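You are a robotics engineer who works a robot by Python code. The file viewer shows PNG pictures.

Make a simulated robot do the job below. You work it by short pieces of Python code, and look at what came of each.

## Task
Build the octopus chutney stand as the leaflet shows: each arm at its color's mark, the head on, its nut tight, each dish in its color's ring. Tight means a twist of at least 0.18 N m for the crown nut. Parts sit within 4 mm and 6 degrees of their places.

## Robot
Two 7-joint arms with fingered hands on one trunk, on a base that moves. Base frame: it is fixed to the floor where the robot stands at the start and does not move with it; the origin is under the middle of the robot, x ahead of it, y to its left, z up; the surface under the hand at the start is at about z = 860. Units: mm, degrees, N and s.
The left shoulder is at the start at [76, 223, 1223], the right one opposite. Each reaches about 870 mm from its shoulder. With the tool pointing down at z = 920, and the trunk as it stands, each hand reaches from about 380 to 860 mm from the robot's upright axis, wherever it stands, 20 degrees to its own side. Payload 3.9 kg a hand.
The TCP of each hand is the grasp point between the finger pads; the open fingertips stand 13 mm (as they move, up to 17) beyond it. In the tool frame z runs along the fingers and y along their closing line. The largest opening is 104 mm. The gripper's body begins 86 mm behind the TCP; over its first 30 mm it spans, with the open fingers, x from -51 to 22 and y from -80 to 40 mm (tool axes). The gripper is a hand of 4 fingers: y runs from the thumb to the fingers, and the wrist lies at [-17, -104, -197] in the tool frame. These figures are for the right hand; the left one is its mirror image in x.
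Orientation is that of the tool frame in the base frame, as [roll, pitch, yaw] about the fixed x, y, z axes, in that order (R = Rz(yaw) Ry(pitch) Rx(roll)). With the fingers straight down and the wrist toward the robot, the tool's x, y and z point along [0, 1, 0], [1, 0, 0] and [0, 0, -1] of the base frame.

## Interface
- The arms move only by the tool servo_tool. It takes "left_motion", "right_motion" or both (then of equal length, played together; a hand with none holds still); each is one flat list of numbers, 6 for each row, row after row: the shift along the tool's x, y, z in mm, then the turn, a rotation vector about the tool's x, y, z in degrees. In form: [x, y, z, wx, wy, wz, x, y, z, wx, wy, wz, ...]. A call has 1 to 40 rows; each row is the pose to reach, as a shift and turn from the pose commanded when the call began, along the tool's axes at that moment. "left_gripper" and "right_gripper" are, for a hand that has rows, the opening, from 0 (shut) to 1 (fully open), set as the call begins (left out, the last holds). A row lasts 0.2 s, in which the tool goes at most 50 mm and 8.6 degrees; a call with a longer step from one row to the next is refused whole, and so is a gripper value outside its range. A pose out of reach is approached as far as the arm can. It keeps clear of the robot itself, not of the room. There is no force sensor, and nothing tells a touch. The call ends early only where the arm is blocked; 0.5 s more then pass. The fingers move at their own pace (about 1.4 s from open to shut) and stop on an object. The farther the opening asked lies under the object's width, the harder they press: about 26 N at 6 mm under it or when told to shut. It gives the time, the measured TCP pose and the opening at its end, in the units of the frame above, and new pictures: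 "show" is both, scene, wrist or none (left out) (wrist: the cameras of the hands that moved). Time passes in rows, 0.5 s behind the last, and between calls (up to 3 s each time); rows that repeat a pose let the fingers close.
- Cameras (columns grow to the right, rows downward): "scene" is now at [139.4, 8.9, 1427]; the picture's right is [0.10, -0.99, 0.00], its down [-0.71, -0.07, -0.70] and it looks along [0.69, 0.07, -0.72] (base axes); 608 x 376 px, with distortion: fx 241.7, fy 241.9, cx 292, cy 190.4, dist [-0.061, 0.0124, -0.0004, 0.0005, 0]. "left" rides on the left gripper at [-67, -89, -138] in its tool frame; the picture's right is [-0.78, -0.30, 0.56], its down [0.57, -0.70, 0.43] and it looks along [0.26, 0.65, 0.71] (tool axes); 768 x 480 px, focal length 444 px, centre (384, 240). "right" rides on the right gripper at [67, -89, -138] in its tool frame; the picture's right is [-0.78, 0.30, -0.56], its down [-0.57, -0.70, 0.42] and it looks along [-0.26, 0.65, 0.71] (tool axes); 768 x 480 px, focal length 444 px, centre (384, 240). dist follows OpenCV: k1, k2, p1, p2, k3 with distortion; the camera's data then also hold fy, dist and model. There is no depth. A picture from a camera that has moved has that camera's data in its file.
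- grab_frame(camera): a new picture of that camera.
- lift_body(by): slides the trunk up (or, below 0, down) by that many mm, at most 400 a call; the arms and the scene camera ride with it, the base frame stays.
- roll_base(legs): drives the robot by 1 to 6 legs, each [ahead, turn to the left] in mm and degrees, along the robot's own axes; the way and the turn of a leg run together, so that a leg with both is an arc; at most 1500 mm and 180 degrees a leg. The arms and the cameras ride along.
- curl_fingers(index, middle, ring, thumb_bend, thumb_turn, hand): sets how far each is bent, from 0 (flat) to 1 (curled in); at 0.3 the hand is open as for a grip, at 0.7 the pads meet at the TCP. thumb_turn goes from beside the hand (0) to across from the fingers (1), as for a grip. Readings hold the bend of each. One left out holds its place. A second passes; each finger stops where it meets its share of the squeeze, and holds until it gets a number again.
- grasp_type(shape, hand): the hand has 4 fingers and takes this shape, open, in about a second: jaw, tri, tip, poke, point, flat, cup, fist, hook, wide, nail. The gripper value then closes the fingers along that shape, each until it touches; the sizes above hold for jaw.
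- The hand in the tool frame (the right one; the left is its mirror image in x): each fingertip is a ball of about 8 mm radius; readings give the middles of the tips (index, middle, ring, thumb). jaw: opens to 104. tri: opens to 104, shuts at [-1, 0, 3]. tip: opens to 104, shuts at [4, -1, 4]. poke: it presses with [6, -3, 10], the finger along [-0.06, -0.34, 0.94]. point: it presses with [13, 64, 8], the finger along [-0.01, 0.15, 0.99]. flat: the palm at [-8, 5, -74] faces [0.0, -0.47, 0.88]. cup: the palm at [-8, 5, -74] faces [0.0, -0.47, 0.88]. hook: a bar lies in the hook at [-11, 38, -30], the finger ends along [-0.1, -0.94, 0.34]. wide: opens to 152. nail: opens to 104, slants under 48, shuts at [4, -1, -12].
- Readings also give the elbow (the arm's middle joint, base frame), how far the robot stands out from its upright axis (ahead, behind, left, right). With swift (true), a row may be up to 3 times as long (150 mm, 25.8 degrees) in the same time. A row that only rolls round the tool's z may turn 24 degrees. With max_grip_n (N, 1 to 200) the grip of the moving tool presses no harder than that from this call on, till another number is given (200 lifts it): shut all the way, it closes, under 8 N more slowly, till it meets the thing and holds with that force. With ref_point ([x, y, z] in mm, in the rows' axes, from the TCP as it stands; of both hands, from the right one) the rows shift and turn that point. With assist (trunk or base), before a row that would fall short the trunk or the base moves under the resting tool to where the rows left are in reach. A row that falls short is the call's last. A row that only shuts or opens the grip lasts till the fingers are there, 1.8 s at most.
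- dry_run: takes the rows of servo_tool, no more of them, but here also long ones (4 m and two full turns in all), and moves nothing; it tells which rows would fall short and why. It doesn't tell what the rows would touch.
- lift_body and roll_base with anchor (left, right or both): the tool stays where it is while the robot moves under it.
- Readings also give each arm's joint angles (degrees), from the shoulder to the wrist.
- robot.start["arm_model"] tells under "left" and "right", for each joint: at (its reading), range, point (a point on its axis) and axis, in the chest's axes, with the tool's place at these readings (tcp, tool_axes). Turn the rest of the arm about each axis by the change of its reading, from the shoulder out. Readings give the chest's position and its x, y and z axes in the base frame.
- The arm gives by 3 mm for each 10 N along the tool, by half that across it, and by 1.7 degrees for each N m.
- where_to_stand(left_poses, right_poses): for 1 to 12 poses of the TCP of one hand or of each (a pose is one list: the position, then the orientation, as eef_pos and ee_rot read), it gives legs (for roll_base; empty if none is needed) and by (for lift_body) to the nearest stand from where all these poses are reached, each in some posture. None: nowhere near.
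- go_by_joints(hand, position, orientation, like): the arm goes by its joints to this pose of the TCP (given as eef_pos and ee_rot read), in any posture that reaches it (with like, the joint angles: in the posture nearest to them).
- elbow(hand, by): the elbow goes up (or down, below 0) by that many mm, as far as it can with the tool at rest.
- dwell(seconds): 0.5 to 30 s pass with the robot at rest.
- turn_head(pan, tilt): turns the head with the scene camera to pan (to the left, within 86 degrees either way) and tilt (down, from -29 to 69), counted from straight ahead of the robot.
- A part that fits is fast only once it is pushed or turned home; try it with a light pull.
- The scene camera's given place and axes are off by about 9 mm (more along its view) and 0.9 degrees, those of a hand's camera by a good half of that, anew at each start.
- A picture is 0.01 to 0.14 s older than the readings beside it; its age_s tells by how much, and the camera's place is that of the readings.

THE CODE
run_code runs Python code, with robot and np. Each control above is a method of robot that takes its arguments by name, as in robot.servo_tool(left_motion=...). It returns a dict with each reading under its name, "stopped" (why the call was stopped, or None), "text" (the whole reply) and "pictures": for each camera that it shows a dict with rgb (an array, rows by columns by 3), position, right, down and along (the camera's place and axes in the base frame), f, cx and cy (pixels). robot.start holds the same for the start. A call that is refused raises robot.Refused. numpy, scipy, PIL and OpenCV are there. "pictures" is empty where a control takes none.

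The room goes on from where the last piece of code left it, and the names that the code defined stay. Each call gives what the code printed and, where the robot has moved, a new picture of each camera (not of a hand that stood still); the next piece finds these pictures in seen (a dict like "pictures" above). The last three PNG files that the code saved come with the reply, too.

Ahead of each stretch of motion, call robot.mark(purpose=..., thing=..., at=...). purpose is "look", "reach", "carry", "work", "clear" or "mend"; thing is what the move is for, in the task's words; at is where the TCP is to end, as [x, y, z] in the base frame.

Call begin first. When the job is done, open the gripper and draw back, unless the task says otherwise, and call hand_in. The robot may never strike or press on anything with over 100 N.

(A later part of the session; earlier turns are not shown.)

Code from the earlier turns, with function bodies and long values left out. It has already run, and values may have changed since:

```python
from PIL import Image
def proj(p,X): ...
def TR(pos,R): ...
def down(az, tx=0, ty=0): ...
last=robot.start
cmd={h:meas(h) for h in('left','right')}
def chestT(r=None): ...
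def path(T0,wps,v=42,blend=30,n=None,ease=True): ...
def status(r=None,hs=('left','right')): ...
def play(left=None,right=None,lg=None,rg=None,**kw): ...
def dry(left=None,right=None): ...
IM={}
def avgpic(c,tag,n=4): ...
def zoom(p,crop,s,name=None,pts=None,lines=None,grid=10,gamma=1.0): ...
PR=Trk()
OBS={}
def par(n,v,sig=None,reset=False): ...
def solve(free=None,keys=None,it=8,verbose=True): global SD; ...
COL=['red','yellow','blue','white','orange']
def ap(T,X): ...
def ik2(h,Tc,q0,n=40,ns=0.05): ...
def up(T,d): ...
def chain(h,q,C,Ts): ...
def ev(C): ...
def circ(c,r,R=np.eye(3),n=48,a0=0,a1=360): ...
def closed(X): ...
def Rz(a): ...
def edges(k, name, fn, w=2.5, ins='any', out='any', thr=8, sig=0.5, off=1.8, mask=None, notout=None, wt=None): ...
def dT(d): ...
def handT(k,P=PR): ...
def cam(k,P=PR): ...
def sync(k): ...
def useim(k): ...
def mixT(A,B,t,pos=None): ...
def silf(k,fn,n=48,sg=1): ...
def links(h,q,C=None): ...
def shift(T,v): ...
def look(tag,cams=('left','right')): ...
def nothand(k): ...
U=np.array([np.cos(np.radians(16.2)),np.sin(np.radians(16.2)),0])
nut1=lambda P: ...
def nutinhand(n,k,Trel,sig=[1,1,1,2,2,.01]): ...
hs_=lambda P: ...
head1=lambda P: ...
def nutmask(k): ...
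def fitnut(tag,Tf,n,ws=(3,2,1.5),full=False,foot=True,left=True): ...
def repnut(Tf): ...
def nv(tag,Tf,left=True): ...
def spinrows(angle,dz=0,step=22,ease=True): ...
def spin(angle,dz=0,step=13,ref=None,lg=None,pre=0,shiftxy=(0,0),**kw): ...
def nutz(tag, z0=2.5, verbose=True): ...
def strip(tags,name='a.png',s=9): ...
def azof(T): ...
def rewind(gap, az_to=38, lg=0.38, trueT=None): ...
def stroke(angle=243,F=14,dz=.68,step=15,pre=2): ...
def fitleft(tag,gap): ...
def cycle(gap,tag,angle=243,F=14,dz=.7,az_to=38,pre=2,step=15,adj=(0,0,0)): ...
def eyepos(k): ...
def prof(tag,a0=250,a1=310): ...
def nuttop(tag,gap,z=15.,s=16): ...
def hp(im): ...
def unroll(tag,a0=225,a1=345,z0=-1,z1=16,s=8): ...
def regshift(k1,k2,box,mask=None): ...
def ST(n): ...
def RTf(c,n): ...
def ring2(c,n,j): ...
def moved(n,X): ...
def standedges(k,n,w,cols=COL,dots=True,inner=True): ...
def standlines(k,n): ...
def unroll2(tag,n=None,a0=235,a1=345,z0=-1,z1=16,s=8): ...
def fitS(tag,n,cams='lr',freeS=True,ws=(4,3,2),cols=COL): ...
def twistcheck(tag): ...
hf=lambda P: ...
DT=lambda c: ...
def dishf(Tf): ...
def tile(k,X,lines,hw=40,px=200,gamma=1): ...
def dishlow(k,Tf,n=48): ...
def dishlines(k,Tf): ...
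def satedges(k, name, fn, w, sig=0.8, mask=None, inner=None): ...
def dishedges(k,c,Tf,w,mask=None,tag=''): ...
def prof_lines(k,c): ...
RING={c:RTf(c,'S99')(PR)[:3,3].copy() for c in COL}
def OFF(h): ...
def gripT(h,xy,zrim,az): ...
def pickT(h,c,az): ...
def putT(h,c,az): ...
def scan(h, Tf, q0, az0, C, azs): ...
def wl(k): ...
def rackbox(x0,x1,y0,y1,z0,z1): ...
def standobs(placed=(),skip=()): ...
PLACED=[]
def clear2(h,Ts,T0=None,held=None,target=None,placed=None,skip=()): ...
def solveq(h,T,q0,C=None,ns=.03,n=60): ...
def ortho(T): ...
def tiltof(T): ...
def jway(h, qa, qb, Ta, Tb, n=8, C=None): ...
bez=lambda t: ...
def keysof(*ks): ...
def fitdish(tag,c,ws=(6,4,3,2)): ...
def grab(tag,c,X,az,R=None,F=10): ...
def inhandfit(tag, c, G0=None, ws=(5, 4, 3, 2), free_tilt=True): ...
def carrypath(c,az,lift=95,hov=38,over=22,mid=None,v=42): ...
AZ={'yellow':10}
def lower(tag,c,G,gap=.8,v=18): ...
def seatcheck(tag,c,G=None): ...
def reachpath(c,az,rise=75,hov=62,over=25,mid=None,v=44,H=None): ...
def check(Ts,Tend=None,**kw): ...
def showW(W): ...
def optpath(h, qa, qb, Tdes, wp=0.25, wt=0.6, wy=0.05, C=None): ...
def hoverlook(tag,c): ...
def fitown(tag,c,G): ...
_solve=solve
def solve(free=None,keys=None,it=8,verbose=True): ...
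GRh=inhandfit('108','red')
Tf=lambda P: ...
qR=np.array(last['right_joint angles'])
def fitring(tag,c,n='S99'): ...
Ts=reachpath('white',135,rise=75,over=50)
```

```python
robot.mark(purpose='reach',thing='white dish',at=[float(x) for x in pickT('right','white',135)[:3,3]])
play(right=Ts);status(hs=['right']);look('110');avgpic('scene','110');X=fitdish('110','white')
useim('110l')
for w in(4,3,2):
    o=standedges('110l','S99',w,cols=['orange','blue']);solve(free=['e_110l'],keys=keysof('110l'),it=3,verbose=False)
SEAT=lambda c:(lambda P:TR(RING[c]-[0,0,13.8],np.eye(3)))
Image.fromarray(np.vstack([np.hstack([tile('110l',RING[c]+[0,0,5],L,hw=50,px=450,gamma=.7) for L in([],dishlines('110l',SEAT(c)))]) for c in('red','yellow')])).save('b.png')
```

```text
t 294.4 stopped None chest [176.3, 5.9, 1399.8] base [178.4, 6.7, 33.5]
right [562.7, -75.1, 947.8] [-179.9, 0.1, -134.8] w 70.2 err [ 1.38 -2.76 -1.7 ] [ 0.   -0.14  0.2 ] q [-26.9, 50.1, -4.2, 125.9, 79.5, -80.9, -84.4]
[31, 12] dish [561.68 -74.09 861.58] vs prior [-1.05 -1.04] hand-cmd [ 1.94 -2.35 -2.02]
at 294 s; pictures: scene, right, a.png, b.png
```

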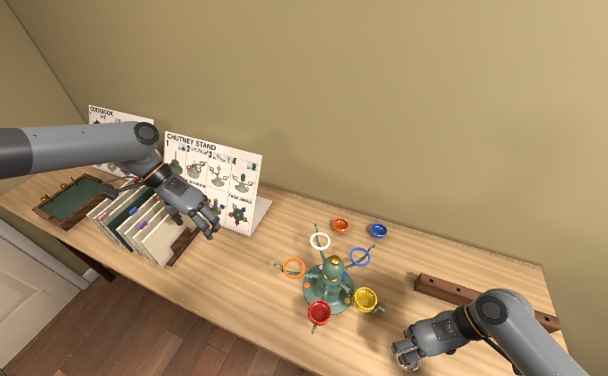

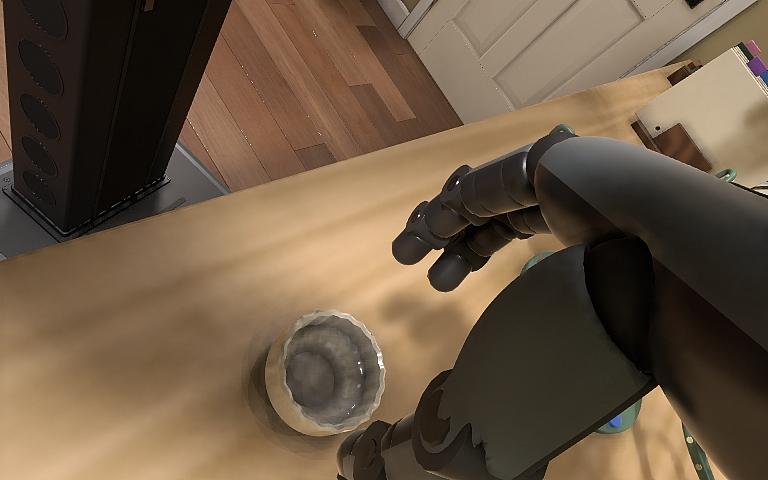

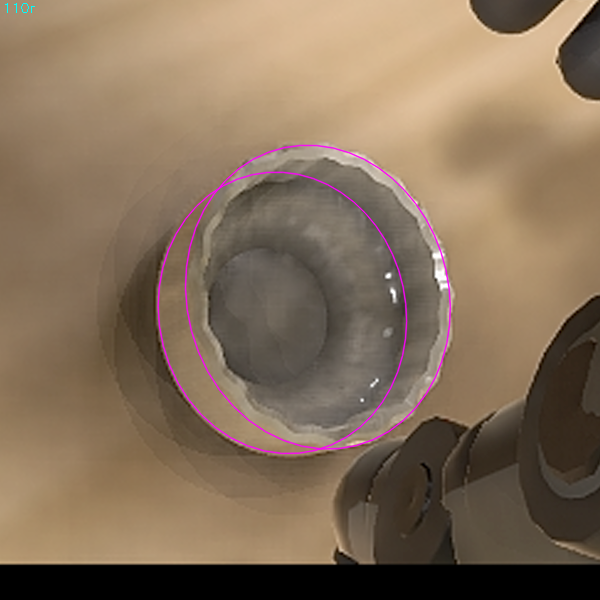

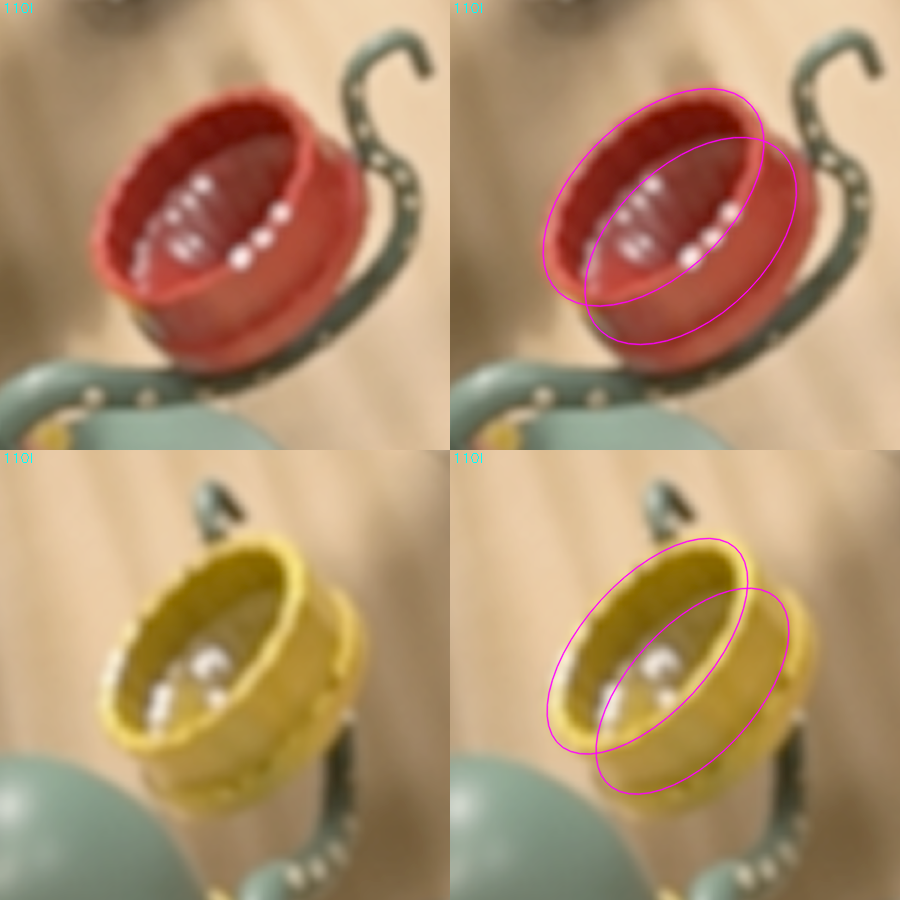

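```python
PR['D_white'][:2]=X[:2]
grab('110','white',X,135);look('111',cams=('right',));GWh=inhandfit('111','white')
AZ['white']=140;T0=cmd['right'];H=up(putT('right','white',140),38)
Ts=path(T0,[up(T0,75),TR([640,-30,1010],down(136)),TR([712,110,1038],down(138)),TR([705,215,1045],down(139)),up(H,22),H],v=42,blend=38)+[H]
ok=check(Ts,putT('right','white',140),held='white');print(np.array([T[:3,3] for T in Ts]).round().astype(int).T)
```

```text
sync right [ 1.94 -2.35 -2.02] [-0.01 -0.2   0.18]
[ 44 155 329]
t 297.3 stopped None chest [176.3, 5.8, 1399.8] base [178.4, 6.7, 33.5]
right [556.1, -71.2, 888.8] [-179.9, 0.1, -134.8] w 48.6 err [-4.16  2.19  1.3 ] [ 0.   -0.14  0.2 ] q [-24.0, 46.8, -11.9, 117.3, 74.7, -76.0, -89.2]
[[10.3, 31.8, 4.3], [-11.0, 32.2, 3.7], [-30.1, -7.3, -62.2], [-0.3, -34.4, 3.7]] [0.51, 0.51, 1.0, 0.52, 1.0]
[18, 10] in hand [-0.86 -1.13  0.95 -2.1  -0.47 -0.  ] [0.52 0.64 0.62 0.88 0.99 0.  ] rim centre [-1.6  -1.44 -3.73]
15 clear [[ 44  52  52  42  42  48  58  51  37  39  49  46  33  25  25   1]
 [158 169 150 127 113 110 111 124 149 180 214 249 280 287 287 259]
 [330 326 299 263 229 199 171 143 124 114 111 114 123 129 129 129]]
[[ 0  0  0  0  0  0  0  0  0  0  0  0  0  0  0  0]
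 [24 18 18 22 26 31 30 30 30 31 33 35 37 38 39 41]] [ 45.  30. -48.  77.  86. -74. -69.]
in reach
[[ 560  564  588  620  647  667  685  702  710  708  699  679  662  661  661]
 [ -73  -71  -58  -40  -13   22   58   94  135  176  216  251  275  276  276]
 [ 908  949  979  998 1012 1020 1028 1035 1039 1042 1044 1042 1034 1019 1019]]
at 297 s; pictures: scene, right, a.png
```

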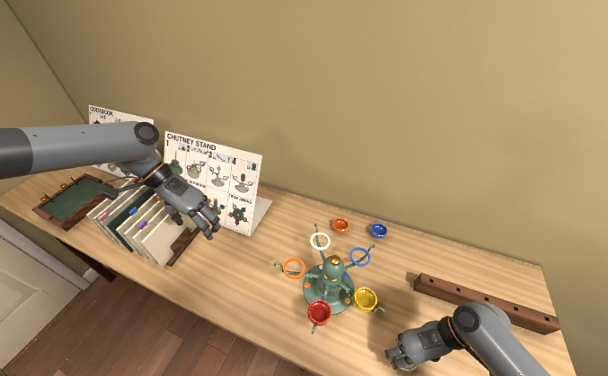

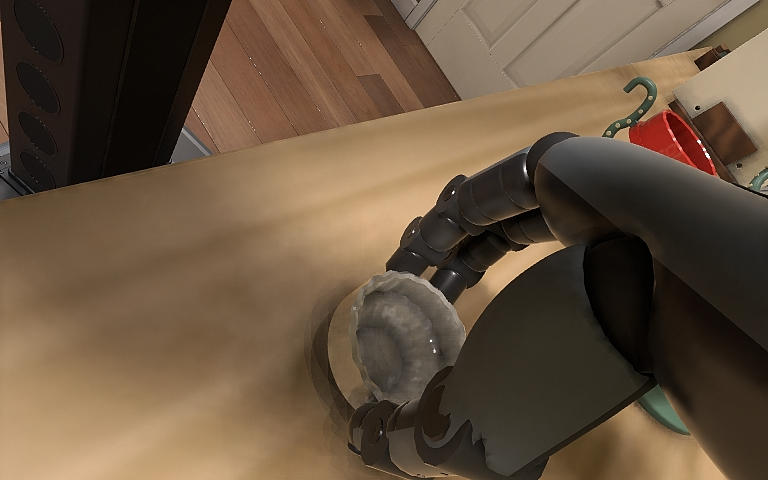

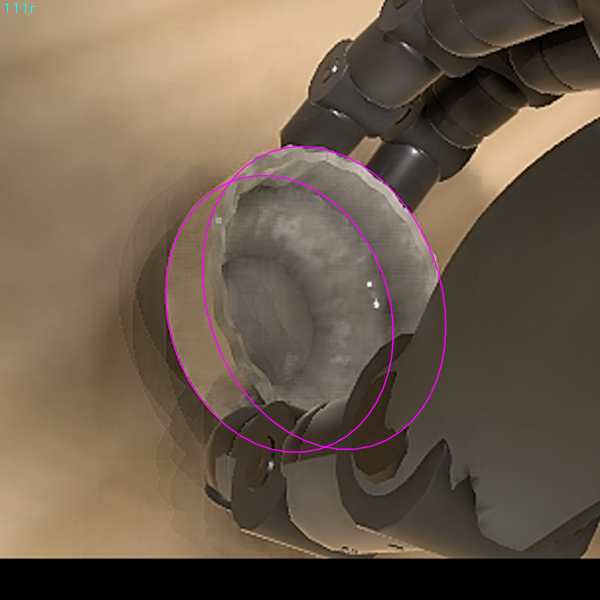

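```python
cmd['right']=shift(cmd['right'],[-1.9,2.3,1.5])   # undo the last relabelling, which was only a passing offset
T0=cmd['right']
Ts=path(T0,[up(T0,75),TR([640,-30,1010],down(136)),TR([712,110,1040],down(138)),TR([705,215,1047],down(139)),up(H,22),H],v=42,blend=38)+[H]
if check(Ts,putT('right','white',140),held='white'):
    robot.mark(purpose='carry',thing='white dish',at=[float(x) for x in putT('right','white',140)[:3,3]])
    play(right=Ts);status(hs=['right']);GWh=hoverlook('112','white');fitown('112','white',GWh)
```

```text
15 clear [[ 44  52  51  42  42  48  58  52  39  41  50  47  33  25  25   1]
 [160 170 151 128 113 110 112 126 150 181 215 250 281 287 287 259]
 [332 327 300 263 229 199 171 143 124 114 111 114 123 129 129 129]]
[[ 0  0  0  0  0  0  0  0  0  0  0  0  0  0  0  0]
 [23 18 18 22 26 31 30 30 30 31 33 35 37 38 39 41]] [ 45.  30. -48.  77.  86. -74. -69.]
in reach
t 300.6 stopped None chest [177.3, 5.4, 1400.4] base [178.4, 6.7, 33.5]
right [663.2, 274.2, 1019.7] [-179.9, 0.1, -130.2] w 48.5 err [ 2.27 -1.91  0.24] [ 0.01 -0.14 -0.2 ] q [38.8, 23.9, -33.6, 81.8, 75.1, -85.6, -65.9]
[7, 0, 30, 24, 0, 0, 2, 10, 0, 29, 7] [ 0.41 -0.42  0.01 -0.01 -0.18  0.05]
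[14, 8] in hand [-0.85 -0.68  0.91 -1.08 -0.15 -0.  ] [0.55 0.66 0.63 0.99 1.04 0.  ] rim centre [-1.43 -1.37 -3.7 ]
shoulder - ring [ 3.04 -1.52 38.89]
own ring [11, 31] [ 0.34 -0.47 -0.   -0.01 -0.16  0.05] shoulder - ring [ 3.12 -1.5  38.9 ]
at 301 s; pictures: scene, right, a.png
```

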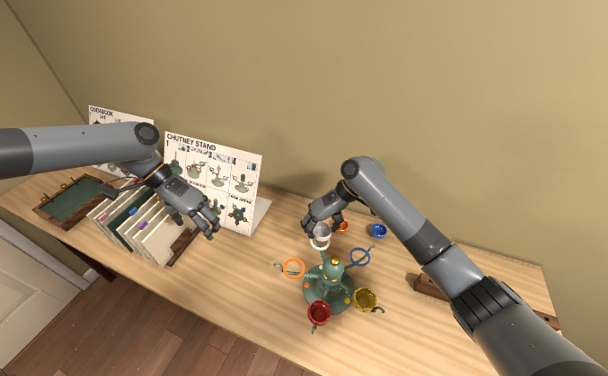

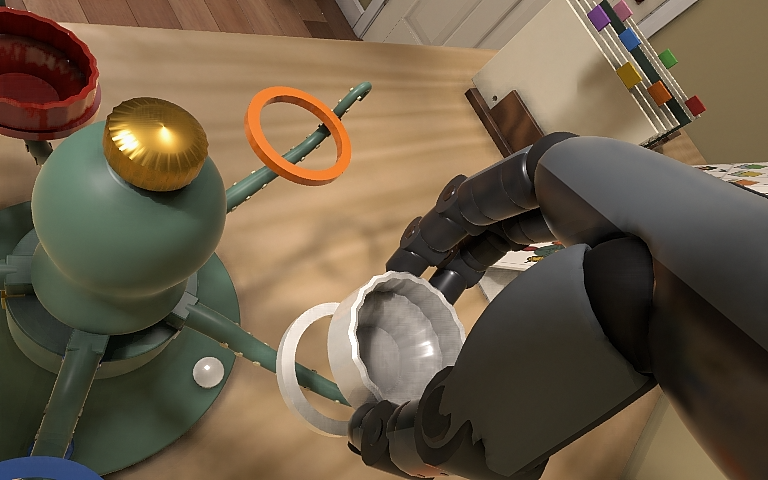

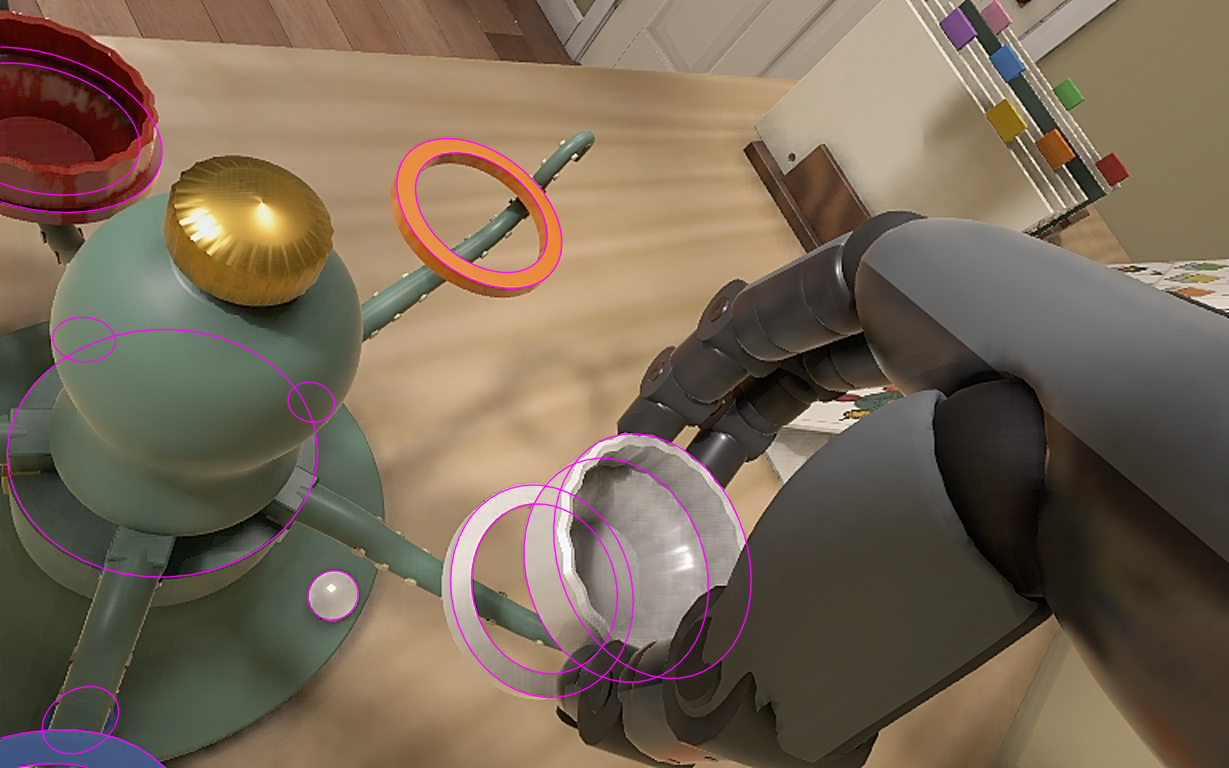

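```python
def lower(tag,c,G,gap=.7,v=18,gain=.78):
    sync(tag+'r');T0=cmd['right'];mid=ap(T0@G,[0,0,13.8])[0]
    T1=shift(T0,(RING[c]+[0,0,gap]-mid)*[gain,gain,1]);print('move',(T1[:3,3]-T0[:3,3]).round(2))
    Ts=path(T0,[mixT(T0,T1,.45,pos=np.r_[T1[:2,3],T0[2,3]*.55+T1[2,3]*.45]),T1],v=v,blend=8)+[T1];play(right=Ts);status(hs=['right']);print(last['right_fingertips'])
def downcheck(tag,c,G):
    look(tag);fitring(tag,c);k=tag+'r';T=handT(k)@G;print('shoulder - ring',(ap(T,[0,0,13.8])[0]-RING[c]).round(2));useim(tag+'l')
    Image.fromarray(np.hstack([tile(k,RING[c]+[0,0,5],[],hw=55,px=500,gamma=.7),tile(k,RING[c]+[0,0,5],dishlines(k,lambda P:T)+[proj(cam(k),closed(circ(RING[c],30.4)))],hw=55,px=500,gamma=.7),tile(tag+'l',RING[c]+[0,0,5],[],hw=55,px=500,gamma=.7)])).save('a.png')
lower('112','white',GWh);downcheck('113','white',GWh)
```

```text
sync right [ 2.82 -2.48 -0.01] [ 0.19 -0.25 -0.37]
move [ -2.43   1.17 -38.2 ]
t 301.5 stopped None chest [176.8, 5.9, 1400.5] base [178.4, 6.7, 33.5]
right [660.1, 277.7, 981.9] [-179.9, 0.1, -130.3] w 48.5 err [-1.22  2.9   0.66] [-0.18  0.11  0.07] q [37.9, 22.0, -35.4, 77.1, 73.8, -82.2, -69.6]
[[9.9, 31.5, 4.6], [-11.0, 32.2, 3.7], [-30.5, -4.6, -63.7], [-0.3, -34.4, 3.7]]
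[4, 0, 28, 22, 0, 0, 0, 10, 0, 18, 8] [ 1.16 -0.86 -0.6   0.01 -0.12  0.08]
shoulder - ring [-0.56  0.49  1.6 ]
at 302 s; pictures: scene, right, a.png
```

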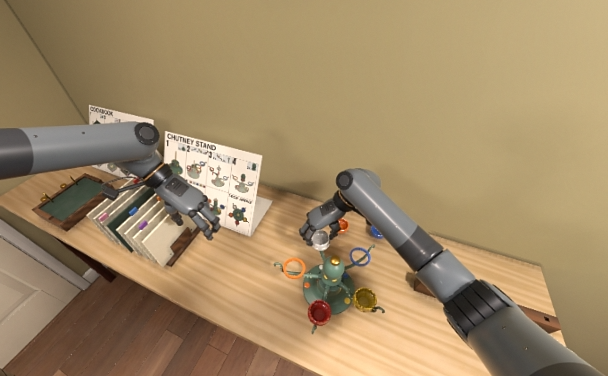

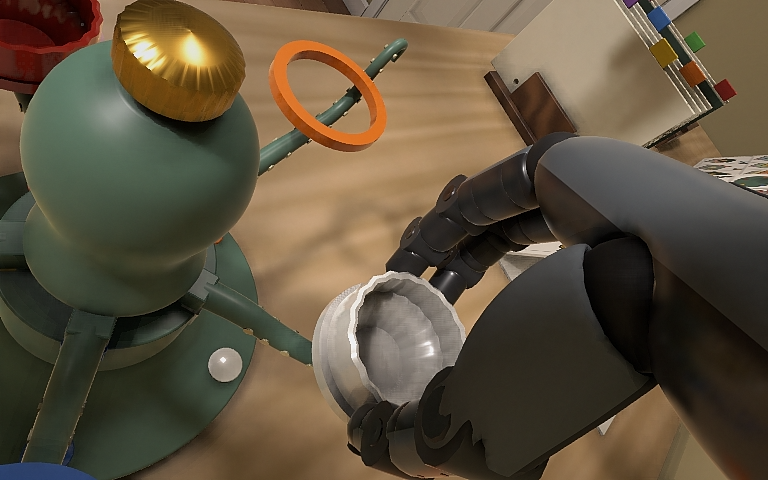

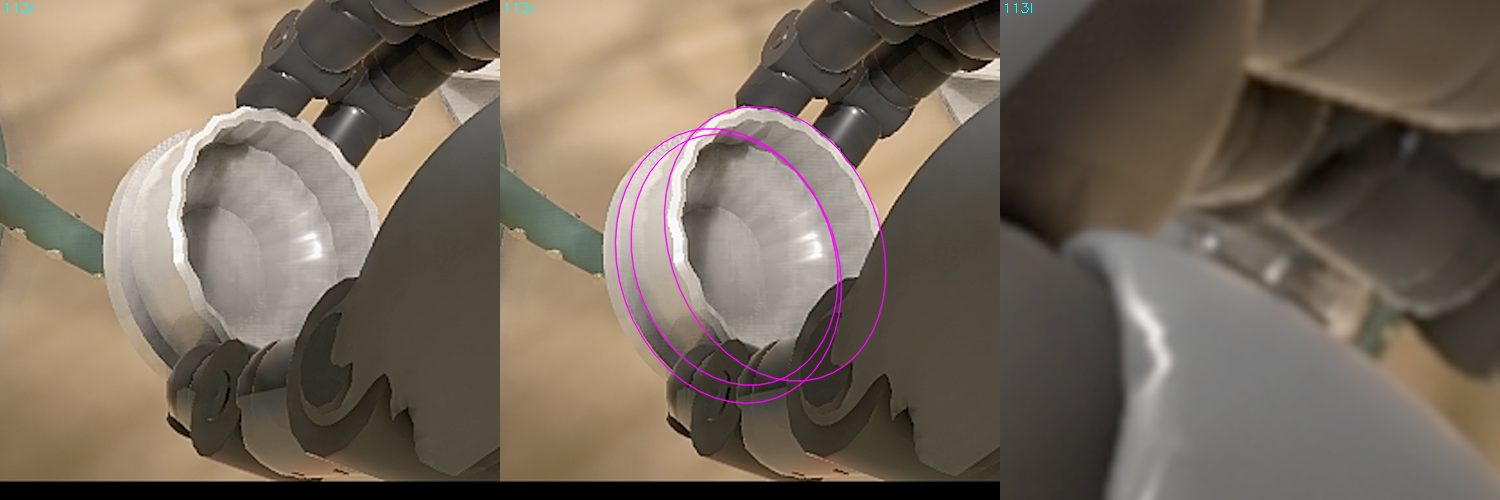

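```python
robot.mark(purpose='clear',thing='white dish',at=[float(x) for x in up(cmd['right'],60)[:3,3]])
play(right=[cmd['right']]*2,rg=.68);status(hs=['right']);look('114',cams=('right',));PLACED.append('white');seatcheck('114','white')
qR=np.array(last['right_joint angles'])
for c in('blue','orange'):
  for az in(16,30,45,60,75,90,106):
    G=pickT('right',c,az);res,q=chain('right',qR,chestT(),[up(cmd['right'],70),up(G,100),G]);Lk=links('right',q)
    print(c,az,res[-1],q.round(),clear2('right',[G],T0=up(G,60),target=c).ravel(),'links to wall',(961-Lk[3:6,:2]@U[:2]).round())
```

```text
t 303.1 stopped None chest [176.9, 5.8, 1400.4] base [178.4, 6.7, 33.5]
right [659.9, 277.6, 981.6] [-179.9, 0.1, -130.2] w 70.5 err [-1.42  2.8   0.36] [-0.18  0.11  0.17] q [37.8, 22.0, -35.5, 77.2, 73.8, -82.1, -69.6]
[5, 0, 28, 22, 0, 0, 2, 11, 0, 22, 8] [ 1.25 -0.81 -0.61  0.01 -0.19  0.13]
[18] seat [-0.01 -0.57  3.22 -0.95  0.28  0.  ] [0.23 1.08 0.73 1.6  1.93 0.  ]
blue 16 (0, 46) [ 28.  23. -35.  60.   5. -48.  57.] [ 57 148   7] links to wall [217. 176. 143.]
blue 30 (0, 50) [ 28.  27. -36.  62.  16. -42.  39.] [ 38 144   6] links to wall [211. 169. 137.]
blue 45 (0, 53) [ 29.  30. -36.  62.  33. -38.  15.] [ 28 136   9] links to wall [196. 156. 127.]
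blue 60 (0, 54) [ 32.  31. -36.  59.  54. -39. -13.] [ 35 133   8] links to wall [170. 136. 112.]
blue 75 (0, 48) [ 37.  30. -33.  50.  71. -45. -43.] [ 52 125   9] links to wall [134. 113.  96.]
blue 90 (0, 20) [ 51.  23. -30.  22.  85. -54. -76.] [ 53 113  14] links to wall [88. 86. 77.]
blue 106 (35, 5) [ 59.  19. -35.   7.  93. -64. -96.] [ 50 112   9] links to wall [82. 89. 89.]
orange 16 (0, 34) [ 37.  11. -46.  49.  -0. -52.  71.] [ 16 247  37] links to wall [252. 206. 173.]
orange 30 (0, 38) [ 36.  15. -46.  53.   7. -45.  54.] [ 15 239  36] links to wall [246. 199. 167.]
orange 45 (0, 40) [ 36.  17. -45.  55.  19. -40.  33.] [ 20 221  38] links to wall [234. 185. 156.]
orange 60 (0, 42) [ 38.  19. -45.  54.  38. -37.   7.] [ 29 209  38] links to wall [213. 166. 142.]
orange 75 (0, 43) [ 42.  20. -44.  49.  59. -39. -23.] [ 49 205  39] links to wall [181. 142. 125.]
orange 90 (0, 30) [ 50.  15. -39.  32.  76. -46. -56.] [ 45 208  44] links to wall [138. 116. 107.]
orange 106 (31, 9) [ 61.   9. -43.  11.  94. -55. -84.] [ 41 194  39] links to wall [121. 115. 115.]
at 303 s; pictures: scene, right, a.png
```

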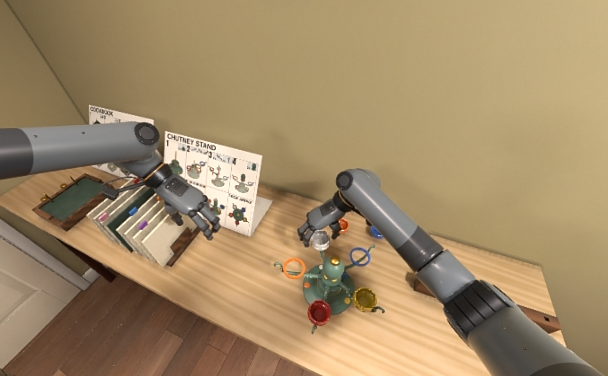

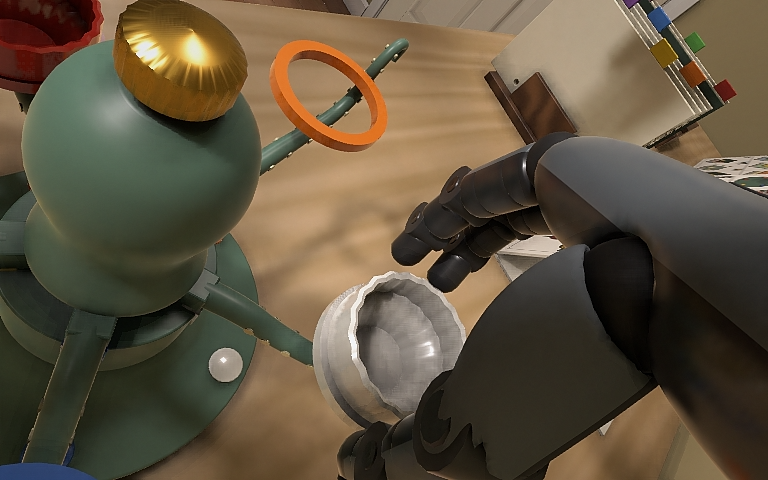

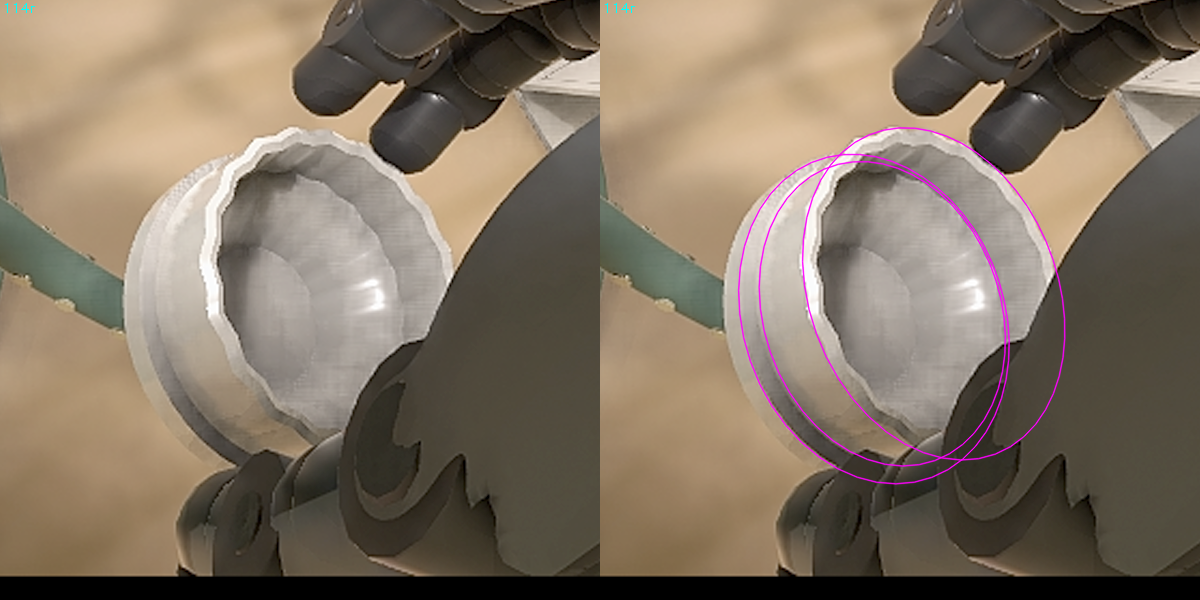

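```python
def gripT2(xy,zrim,az,ty):return TR([xy[0],xy[1],zrim-6.1],down(az,0,ty))@TR([.5,1.5,-3.7],np.eye(3))
cmd['right']=shift(cmd['right'],[-1,1.5,.5])
GB=gripT2(PR['D_blue'][:2],861+29.3,75,-6);HB=shift(up(GB,62),np.r_[-U[:2]*6,0]);T0=cmd['right']
Ts=path(T0,[up(T0,68),TR([790,205,1045],down(100,0,-4)),shift(up(HB,40),np.r_[-U[:2]*8,0]),HB],v=42,blend=33)+[HB]
ok=check(Ts,GB,target='blue');print(np.array([T[:3,3] for T in Ts]).round().astype(int).T)
PB=gripT2(RING['blue'][:2],RING['blue'][2]+15.5,72,-6);print(clear2('right',[PB],T0=up(PB,40),held='blue',skip=('blue',)).ravel(),dry(right=Ts+[GB,up(GB,130),up(PB,50),PB])['text'][:40])
```

```text
14 clear [[  7  25  48  49  50  55  69  74  74  75  82  91  82  82  39]
 [264 282 273 256 240 225 212 198 182 167 154 146 142 142 123]
 [131 130 124 119 115 111 108  89  71  53  35  25  22  22  16]]
[[ 0  0  0  0  0  0  0  0  0  0  0  0  0  0  0]
 [32 30 33 37 40 43 46 49 53 57 61 60 59 59 53]] [ 33.  30. -33.  57.  60. -42. -36.]
in reach
[[ 660  665  687  709  731  753  775  797  817  837  858  869  871  871]
 [ 276  274  262  250  237  225  213  201  188  176  163  160  161  161]
 [1002 1041 1049 1048 1047 1046 1045 1039 1025 1010  991  963  950  950]]
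[  3 160 190] every row is in reach
right fingertips a
at 303 s; pictures: scene
```

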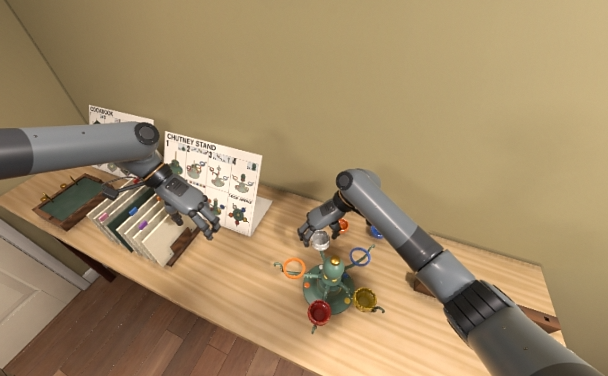

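```python
q=np.array(last['right_joint angles']);o=[]
for T in Ts+[GB]:
    q,e,m=ik2('right',np.linalg.inv(chestT())@T,q,n=14,ns=.02);o.append(round((961-links('right',q)[1:6,:2]@U[:2]).min()))
print(o)
if min(o)>85:
    robot.mark(purpose='reach',thing='blue dish',at=[float(x) for x in GB[:3,3]])
    play(right=Ts+[HB]);status(hs=['right']);look('115');avgpic('scene','115');X=fitdish('115','blue')
```

```text
[179, 178, 172, 167, 163, 159, 152, 145, 139, 133, 125, 118, 116, 116, 110]
t 306.4 stopped None chest [176.8, 5.5, 1400.4] base [178.4, 6.7, 33.5]
right [869.5, 162.5, 949.4] [-179.8, 5.7, 165.1] w 70.5 err [-1.8   1.44 -0.43] [-0.11  0.34  0.08] q [27.5, 29.6, -21.4, 71.9, 49.9, -54.2, -31.5]
[23, 5] dish [877.96 160.72 861.23] vs prior [ 0.43 -0.34] hand-cmd [-1.56  1.   -1.45]
at 306 s; pictures: scene, right, a.png
```

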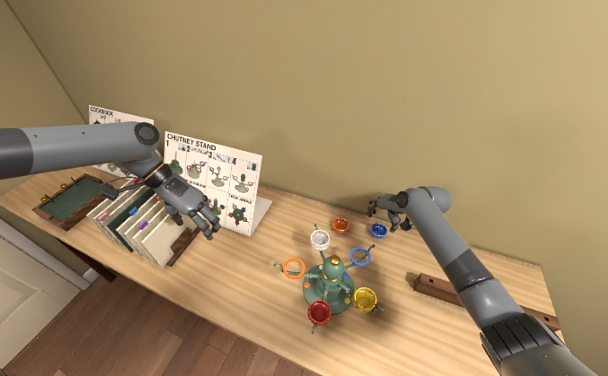

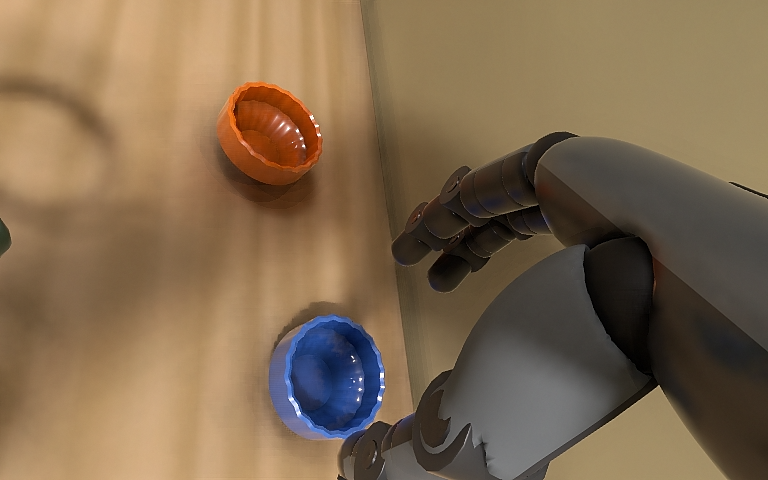

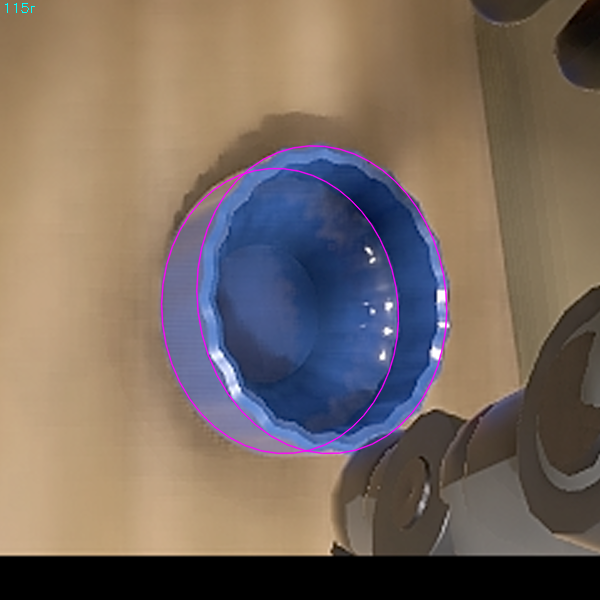

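```python
def grab2(tag,c,G,F=10):
    k=tag+'r';A=handT(k);cmd['right']=mixT(cmd['right'],A,.7)
    T0=cmd['right'];M=G.copy();M[2,3]=.45*T0[2,3]+.55*G[2,3]
    Ts=path(T0,[M,G],v=26,blend=12)+[G];print(clear2('right',Ts,target=c).min(1))
    play(right=Ts);r=play(right=[G]*3,rg=0.0,max_grip_n=F);status(hs=['right']);print(r['right_fingertips'],r['right_bend'])
PR['D_blue'][:2]=X[:2];GB=gripT2(X[:2],861+29.3,75,-6);grab2('115','blue',GB)
G0B=np.linalg.inv(GB)@TR([X[0],X[1],861],Rz(75+90))
look('116',cams=('right',));GBh=inhandfit('116','blue',G0=G0B);print(np.degrees(np.arccos((handT('116r')@GBh)[2,2])),(handT('116r')@GBh)[:3,3])
T0=cmd['right'];H=up(PB,38)
Ts=path(T0,[shift(up(T0,70),np.r_[-U[:2]*6,0]),TR([815,158,1022],T0[:3,:3]),up(H,28),H],v=42,blend=36)+[H]
ok=check(Ts,PB,held='blue');print(np.array([T[:3,3] for T in Ts]).round().astype(int).T)
```

```text
[ 39 123  16]
t 309.1 stopped None chest [176.2, 6.1, 1399.5] base [178.4, 6.7, 33.5]
right [879.1, 163.6, 887.7] [-179.8, 5.7, 165.1] w 48.6 err [ 1.61  1.2  -0.13] [-0.11  0.34  0.08] q [32.0, 25.1, -23.2, 55.3, 54.3, -46.0, -41.0]
[[9.9, 32.4, 5.5], [-10.9, 31.3, 4.4], [-30.0, -6.7, -60.6], [-1.0, -33.8, 3.1]] [0.51, 0.52, 0.99, 0.51, 1.0]
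[15, 8] in hand [ 1.03 -1.77  0.55 -1.23  1.86  0.  ] [0.59 0.82 0.79 0.8  0.8  0.  ] rim centre [ 0.78 -0.35 -3.1 ]
1.9001350244694486 [878.83 163.22 861.36]
10 clear [[ 43  62  73  54  41  25  25  29  22  22   1]
 [127 138 148 153 157 163 172 179 174 174 160]
 [ 16  19  28  47  74 107 143 174 190 190 190]]
[[ 0  0  0  0  0  0  0  0  0  0  0]
 [50 53 55 53 43 35 28 26 27 27 32]] [  3.  33. -29. 112.  26. -59.  -3.]
in reach
[[ 876  871  854  829  796  759  721  698  698  698]
 [ 162  161  160  159  158  157  157  156  156  156]
 [ 907  944  977 1005 1023 1029 1033 1022 1009 1009]]
at 309 s; pictures: scene, right, a.png
```

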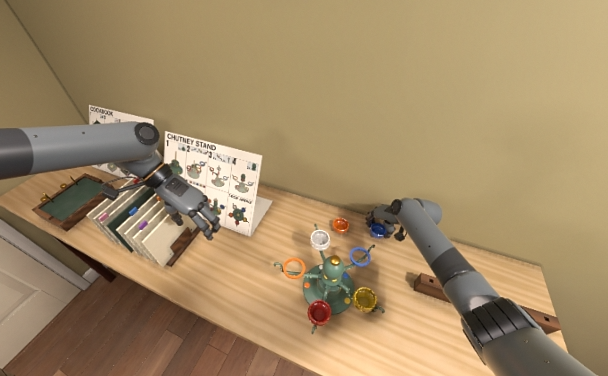

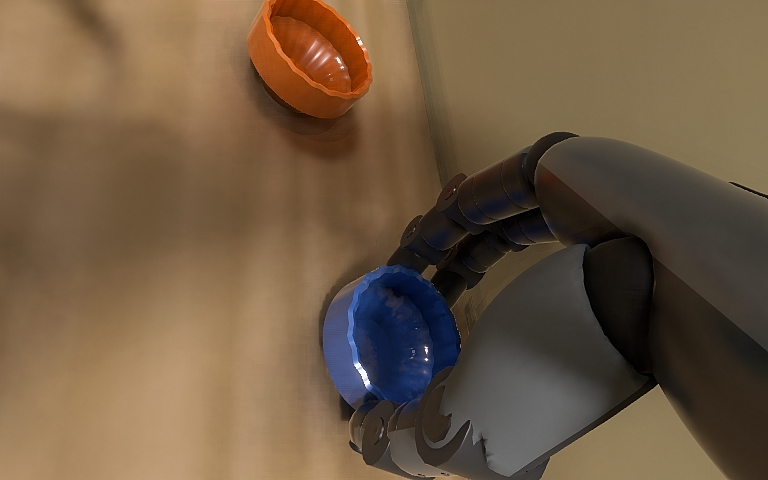

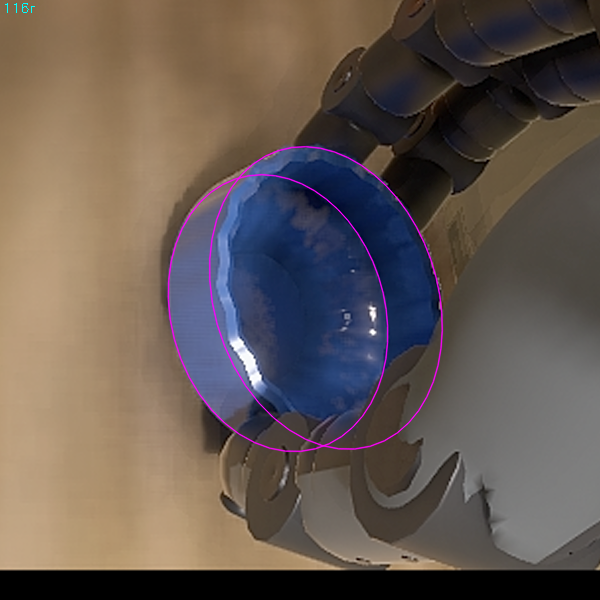

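```python
Ts=path(T0,[shift(up(T0,75),np.r_[-U[:2]*6,0]),TR([815,158,1032],T0[:3,:3]),up(H,32),H],v=42,blend=36)+[H]
def hoverlook(tag,c,G0=None):
    look(tag,cams=('right',));fitring(tag,c);G=inhandfit(tag,c,G0=G0);k=tag+'r';Tf=lambda P:handT(k)@G
    fitown(tag,c,G);print('tilt',np.degrees(np.arccos(Tf(PR)[2,2])).round(1))
    zoom(IM[k],(0,0,768,480),1.6,'a.png',lines=standlines(k,'S99')+dishlines(k,Tf)+[L for x in PLACED for L in dishlines(k,SEAT(x))],grid=0,gamma=.8);return G
if check(Ts,PB,held='blue'):
    robot.mark(purpose='carry',thing='blue dish',at=[float(x) for x in PB[:3,3]])
    play(right=Ts);status(hs=['right']);GBh=hoverlook('117','blue',G0B)
```

```text
10 clear [[ 44  63  75  59  47  32  31  31  22  22   1]
 [127 138 150 155 161 168 176 181 174 174 160]
 [ 16  19  27  46  72 106 143 175 190 190 190]]
[[ 0  0  0  0  0  0  0  0  0  0  0]
 [50 53 55 52 43 34 27 26 27 27 32]] [  4.  33. -29. 112.  26. -59.  -2.]
in reach
t 311.4 stopped None chest [177.3, 6.4, 1399.4] base [178.4, 6.7, 33.5]
right [699.8, 157.0, 1009.0] [-180.0, 5.8, 162.4] w 48.1 err [ 2.23  0.52 -0.05] [0.06 0.19 0.4 ] q [3.7, 30.4, -24.4, 116.2, 27.3, -66.9, -5.2]
[0, 0, 0, 0, 5, 0, 2, 23, 5] [ 0.   -0.06  0.35 -0.02  0.07  0.02]
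[11, 9] in hand [ 1.63 -1.61  0.76 -1.42  0.8   0.  ] [0.63 0.82 0.8  0.82 0.81 0.  ] rim centre [ 0.81 -0.61 -3.32]
own ring [15, 36] [-0.38 -0.65 -0.28 -0.08  0.07  0.08] shoulder - ring [ 0.65  1.59 39.21]
tilt 1.6
at 311 s; pictures: scene, right, a.png
```

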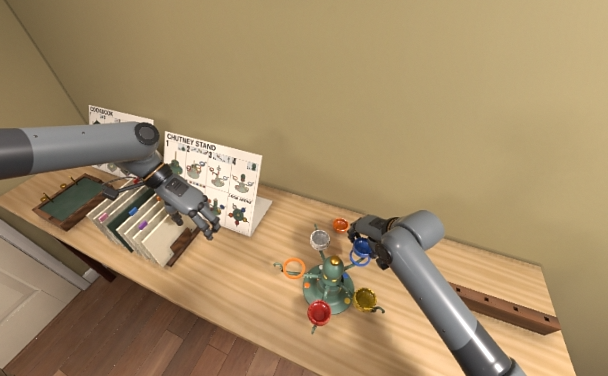

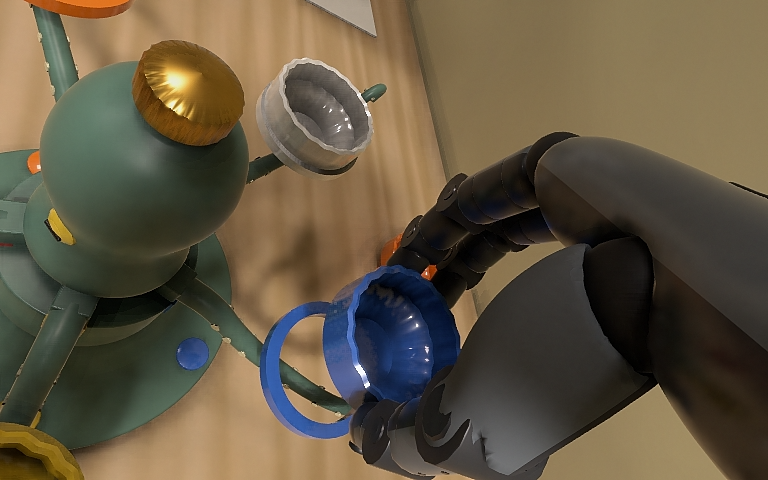

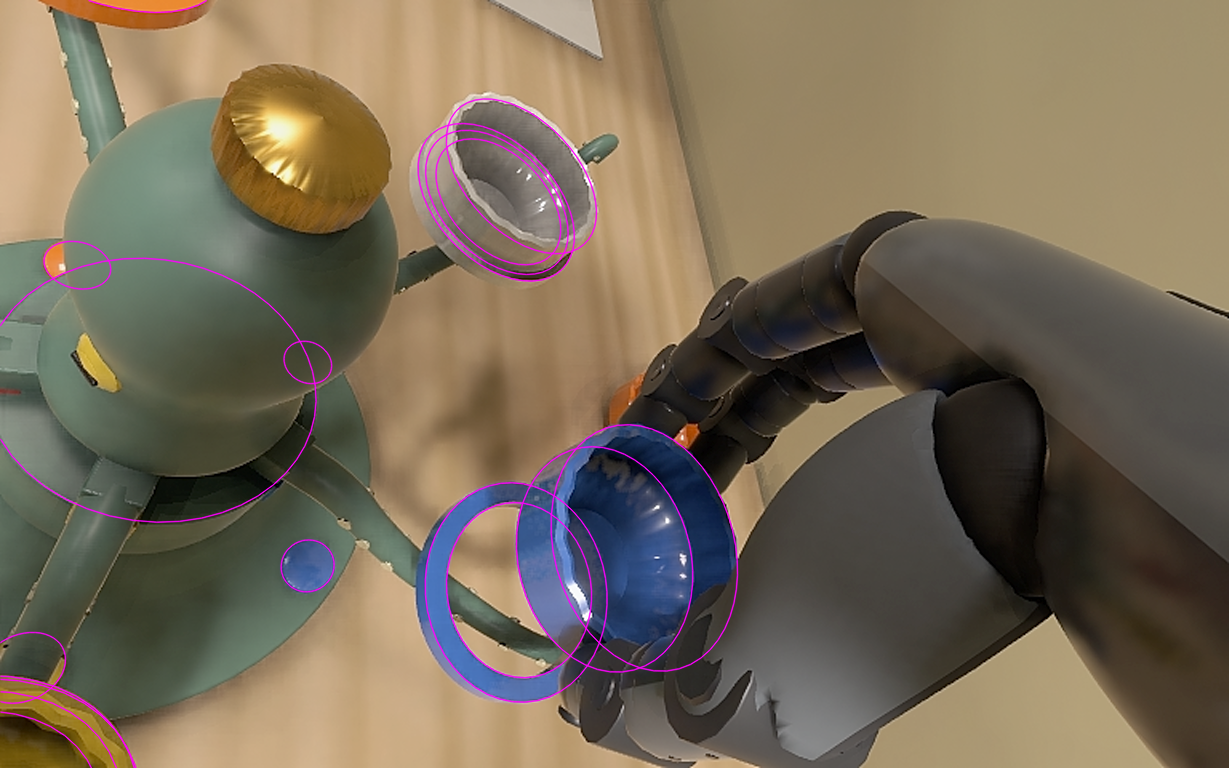

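```python
lower('117','blue',GBh,gap=.3);downcheck('118','blue',GBh)
def seatfit(c,ks,name='b.png',ws=(4,3,2,2)):
    n='Dseat_'+c;par(n,np.zeros(6),[3,3,3,5,5,.001],reset=True);Tf=lambda P:TR(RING[c],np.eye(3))@dT(P[n])@TR([0,0,-13.8],np.eye(3))
    for k in list(OBS):
        if k[1] in('dishS'+c,'dishN'+c):OBS.pop(k)
    for w in ws:
        o=[]
        for k in ks:
            f=silf(k,dishf(Tf),60);m=nothand(k) if k[-1]!='s' else None
            o.append(edges(k,'dishS'+c,f,w if k[-1]!='s' else 1.5,ins=c,notout=c,sig=.8,mask=m) if c!='white' else satedges(k,'dishS'+c,f,w if k[-1]!='s' else 1.5))
        solve(free=[n],keys=[(k,'dishS'+c) for k in ks if (k,'dishS'+c) in OBS],it=3,verbose=False)
    print(c,o,'seat',PR[n].round(2),SD[n].round(2))
    im=np.hstack([tile(k,RING[c]+[0,0,5],dishlines(k,Tf)[:1],hw=45,px=400,gamma=.7) for k in ks]);Image.fromarray(im).save(name);return im
seatfit('white',['114r','117r','118r']);
```

```text
sync right [ 2.02 -0.19  0.45] [0.08 0.19 0.29]
move [ -0.5   -1.24 -38.91]
t 312.5 stopped None chest [175.4, 6.2, 1400.2] base [178.4, 6.7, 33.5]
right [699.7, 155.8, 970.4] [-180.0, 5.8, 162.4] w 48.1 err [ 0.61  0.75 -0.19] [-0.02  0.    0.11] q [2.3, 29.4, -26.2, 111.4, 25.8, -61.2, -6.8]
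[[9.9, 32.4, 5.5], [-10.9, 31.3, 4.4], [-29.3, -4.9, -64.0], [-1.0, -33.8, 3.1]]
[0, 0, 0, 2, 4, 0, 0, 26, 0] [ 1.21 -0.13 -0.57 -0.01 -0.02 -0.03]
shoulder - ring [-0.78  0.89  0.34]
white [22, 35, 34] seat [-0.85  1.93  0.57  1.14 -0.5  -0.  ] [0.08 0.2  0.18 0.51 0.32 0.  ]
at 312 s; pictures: scene, right, a.png, b.png
```

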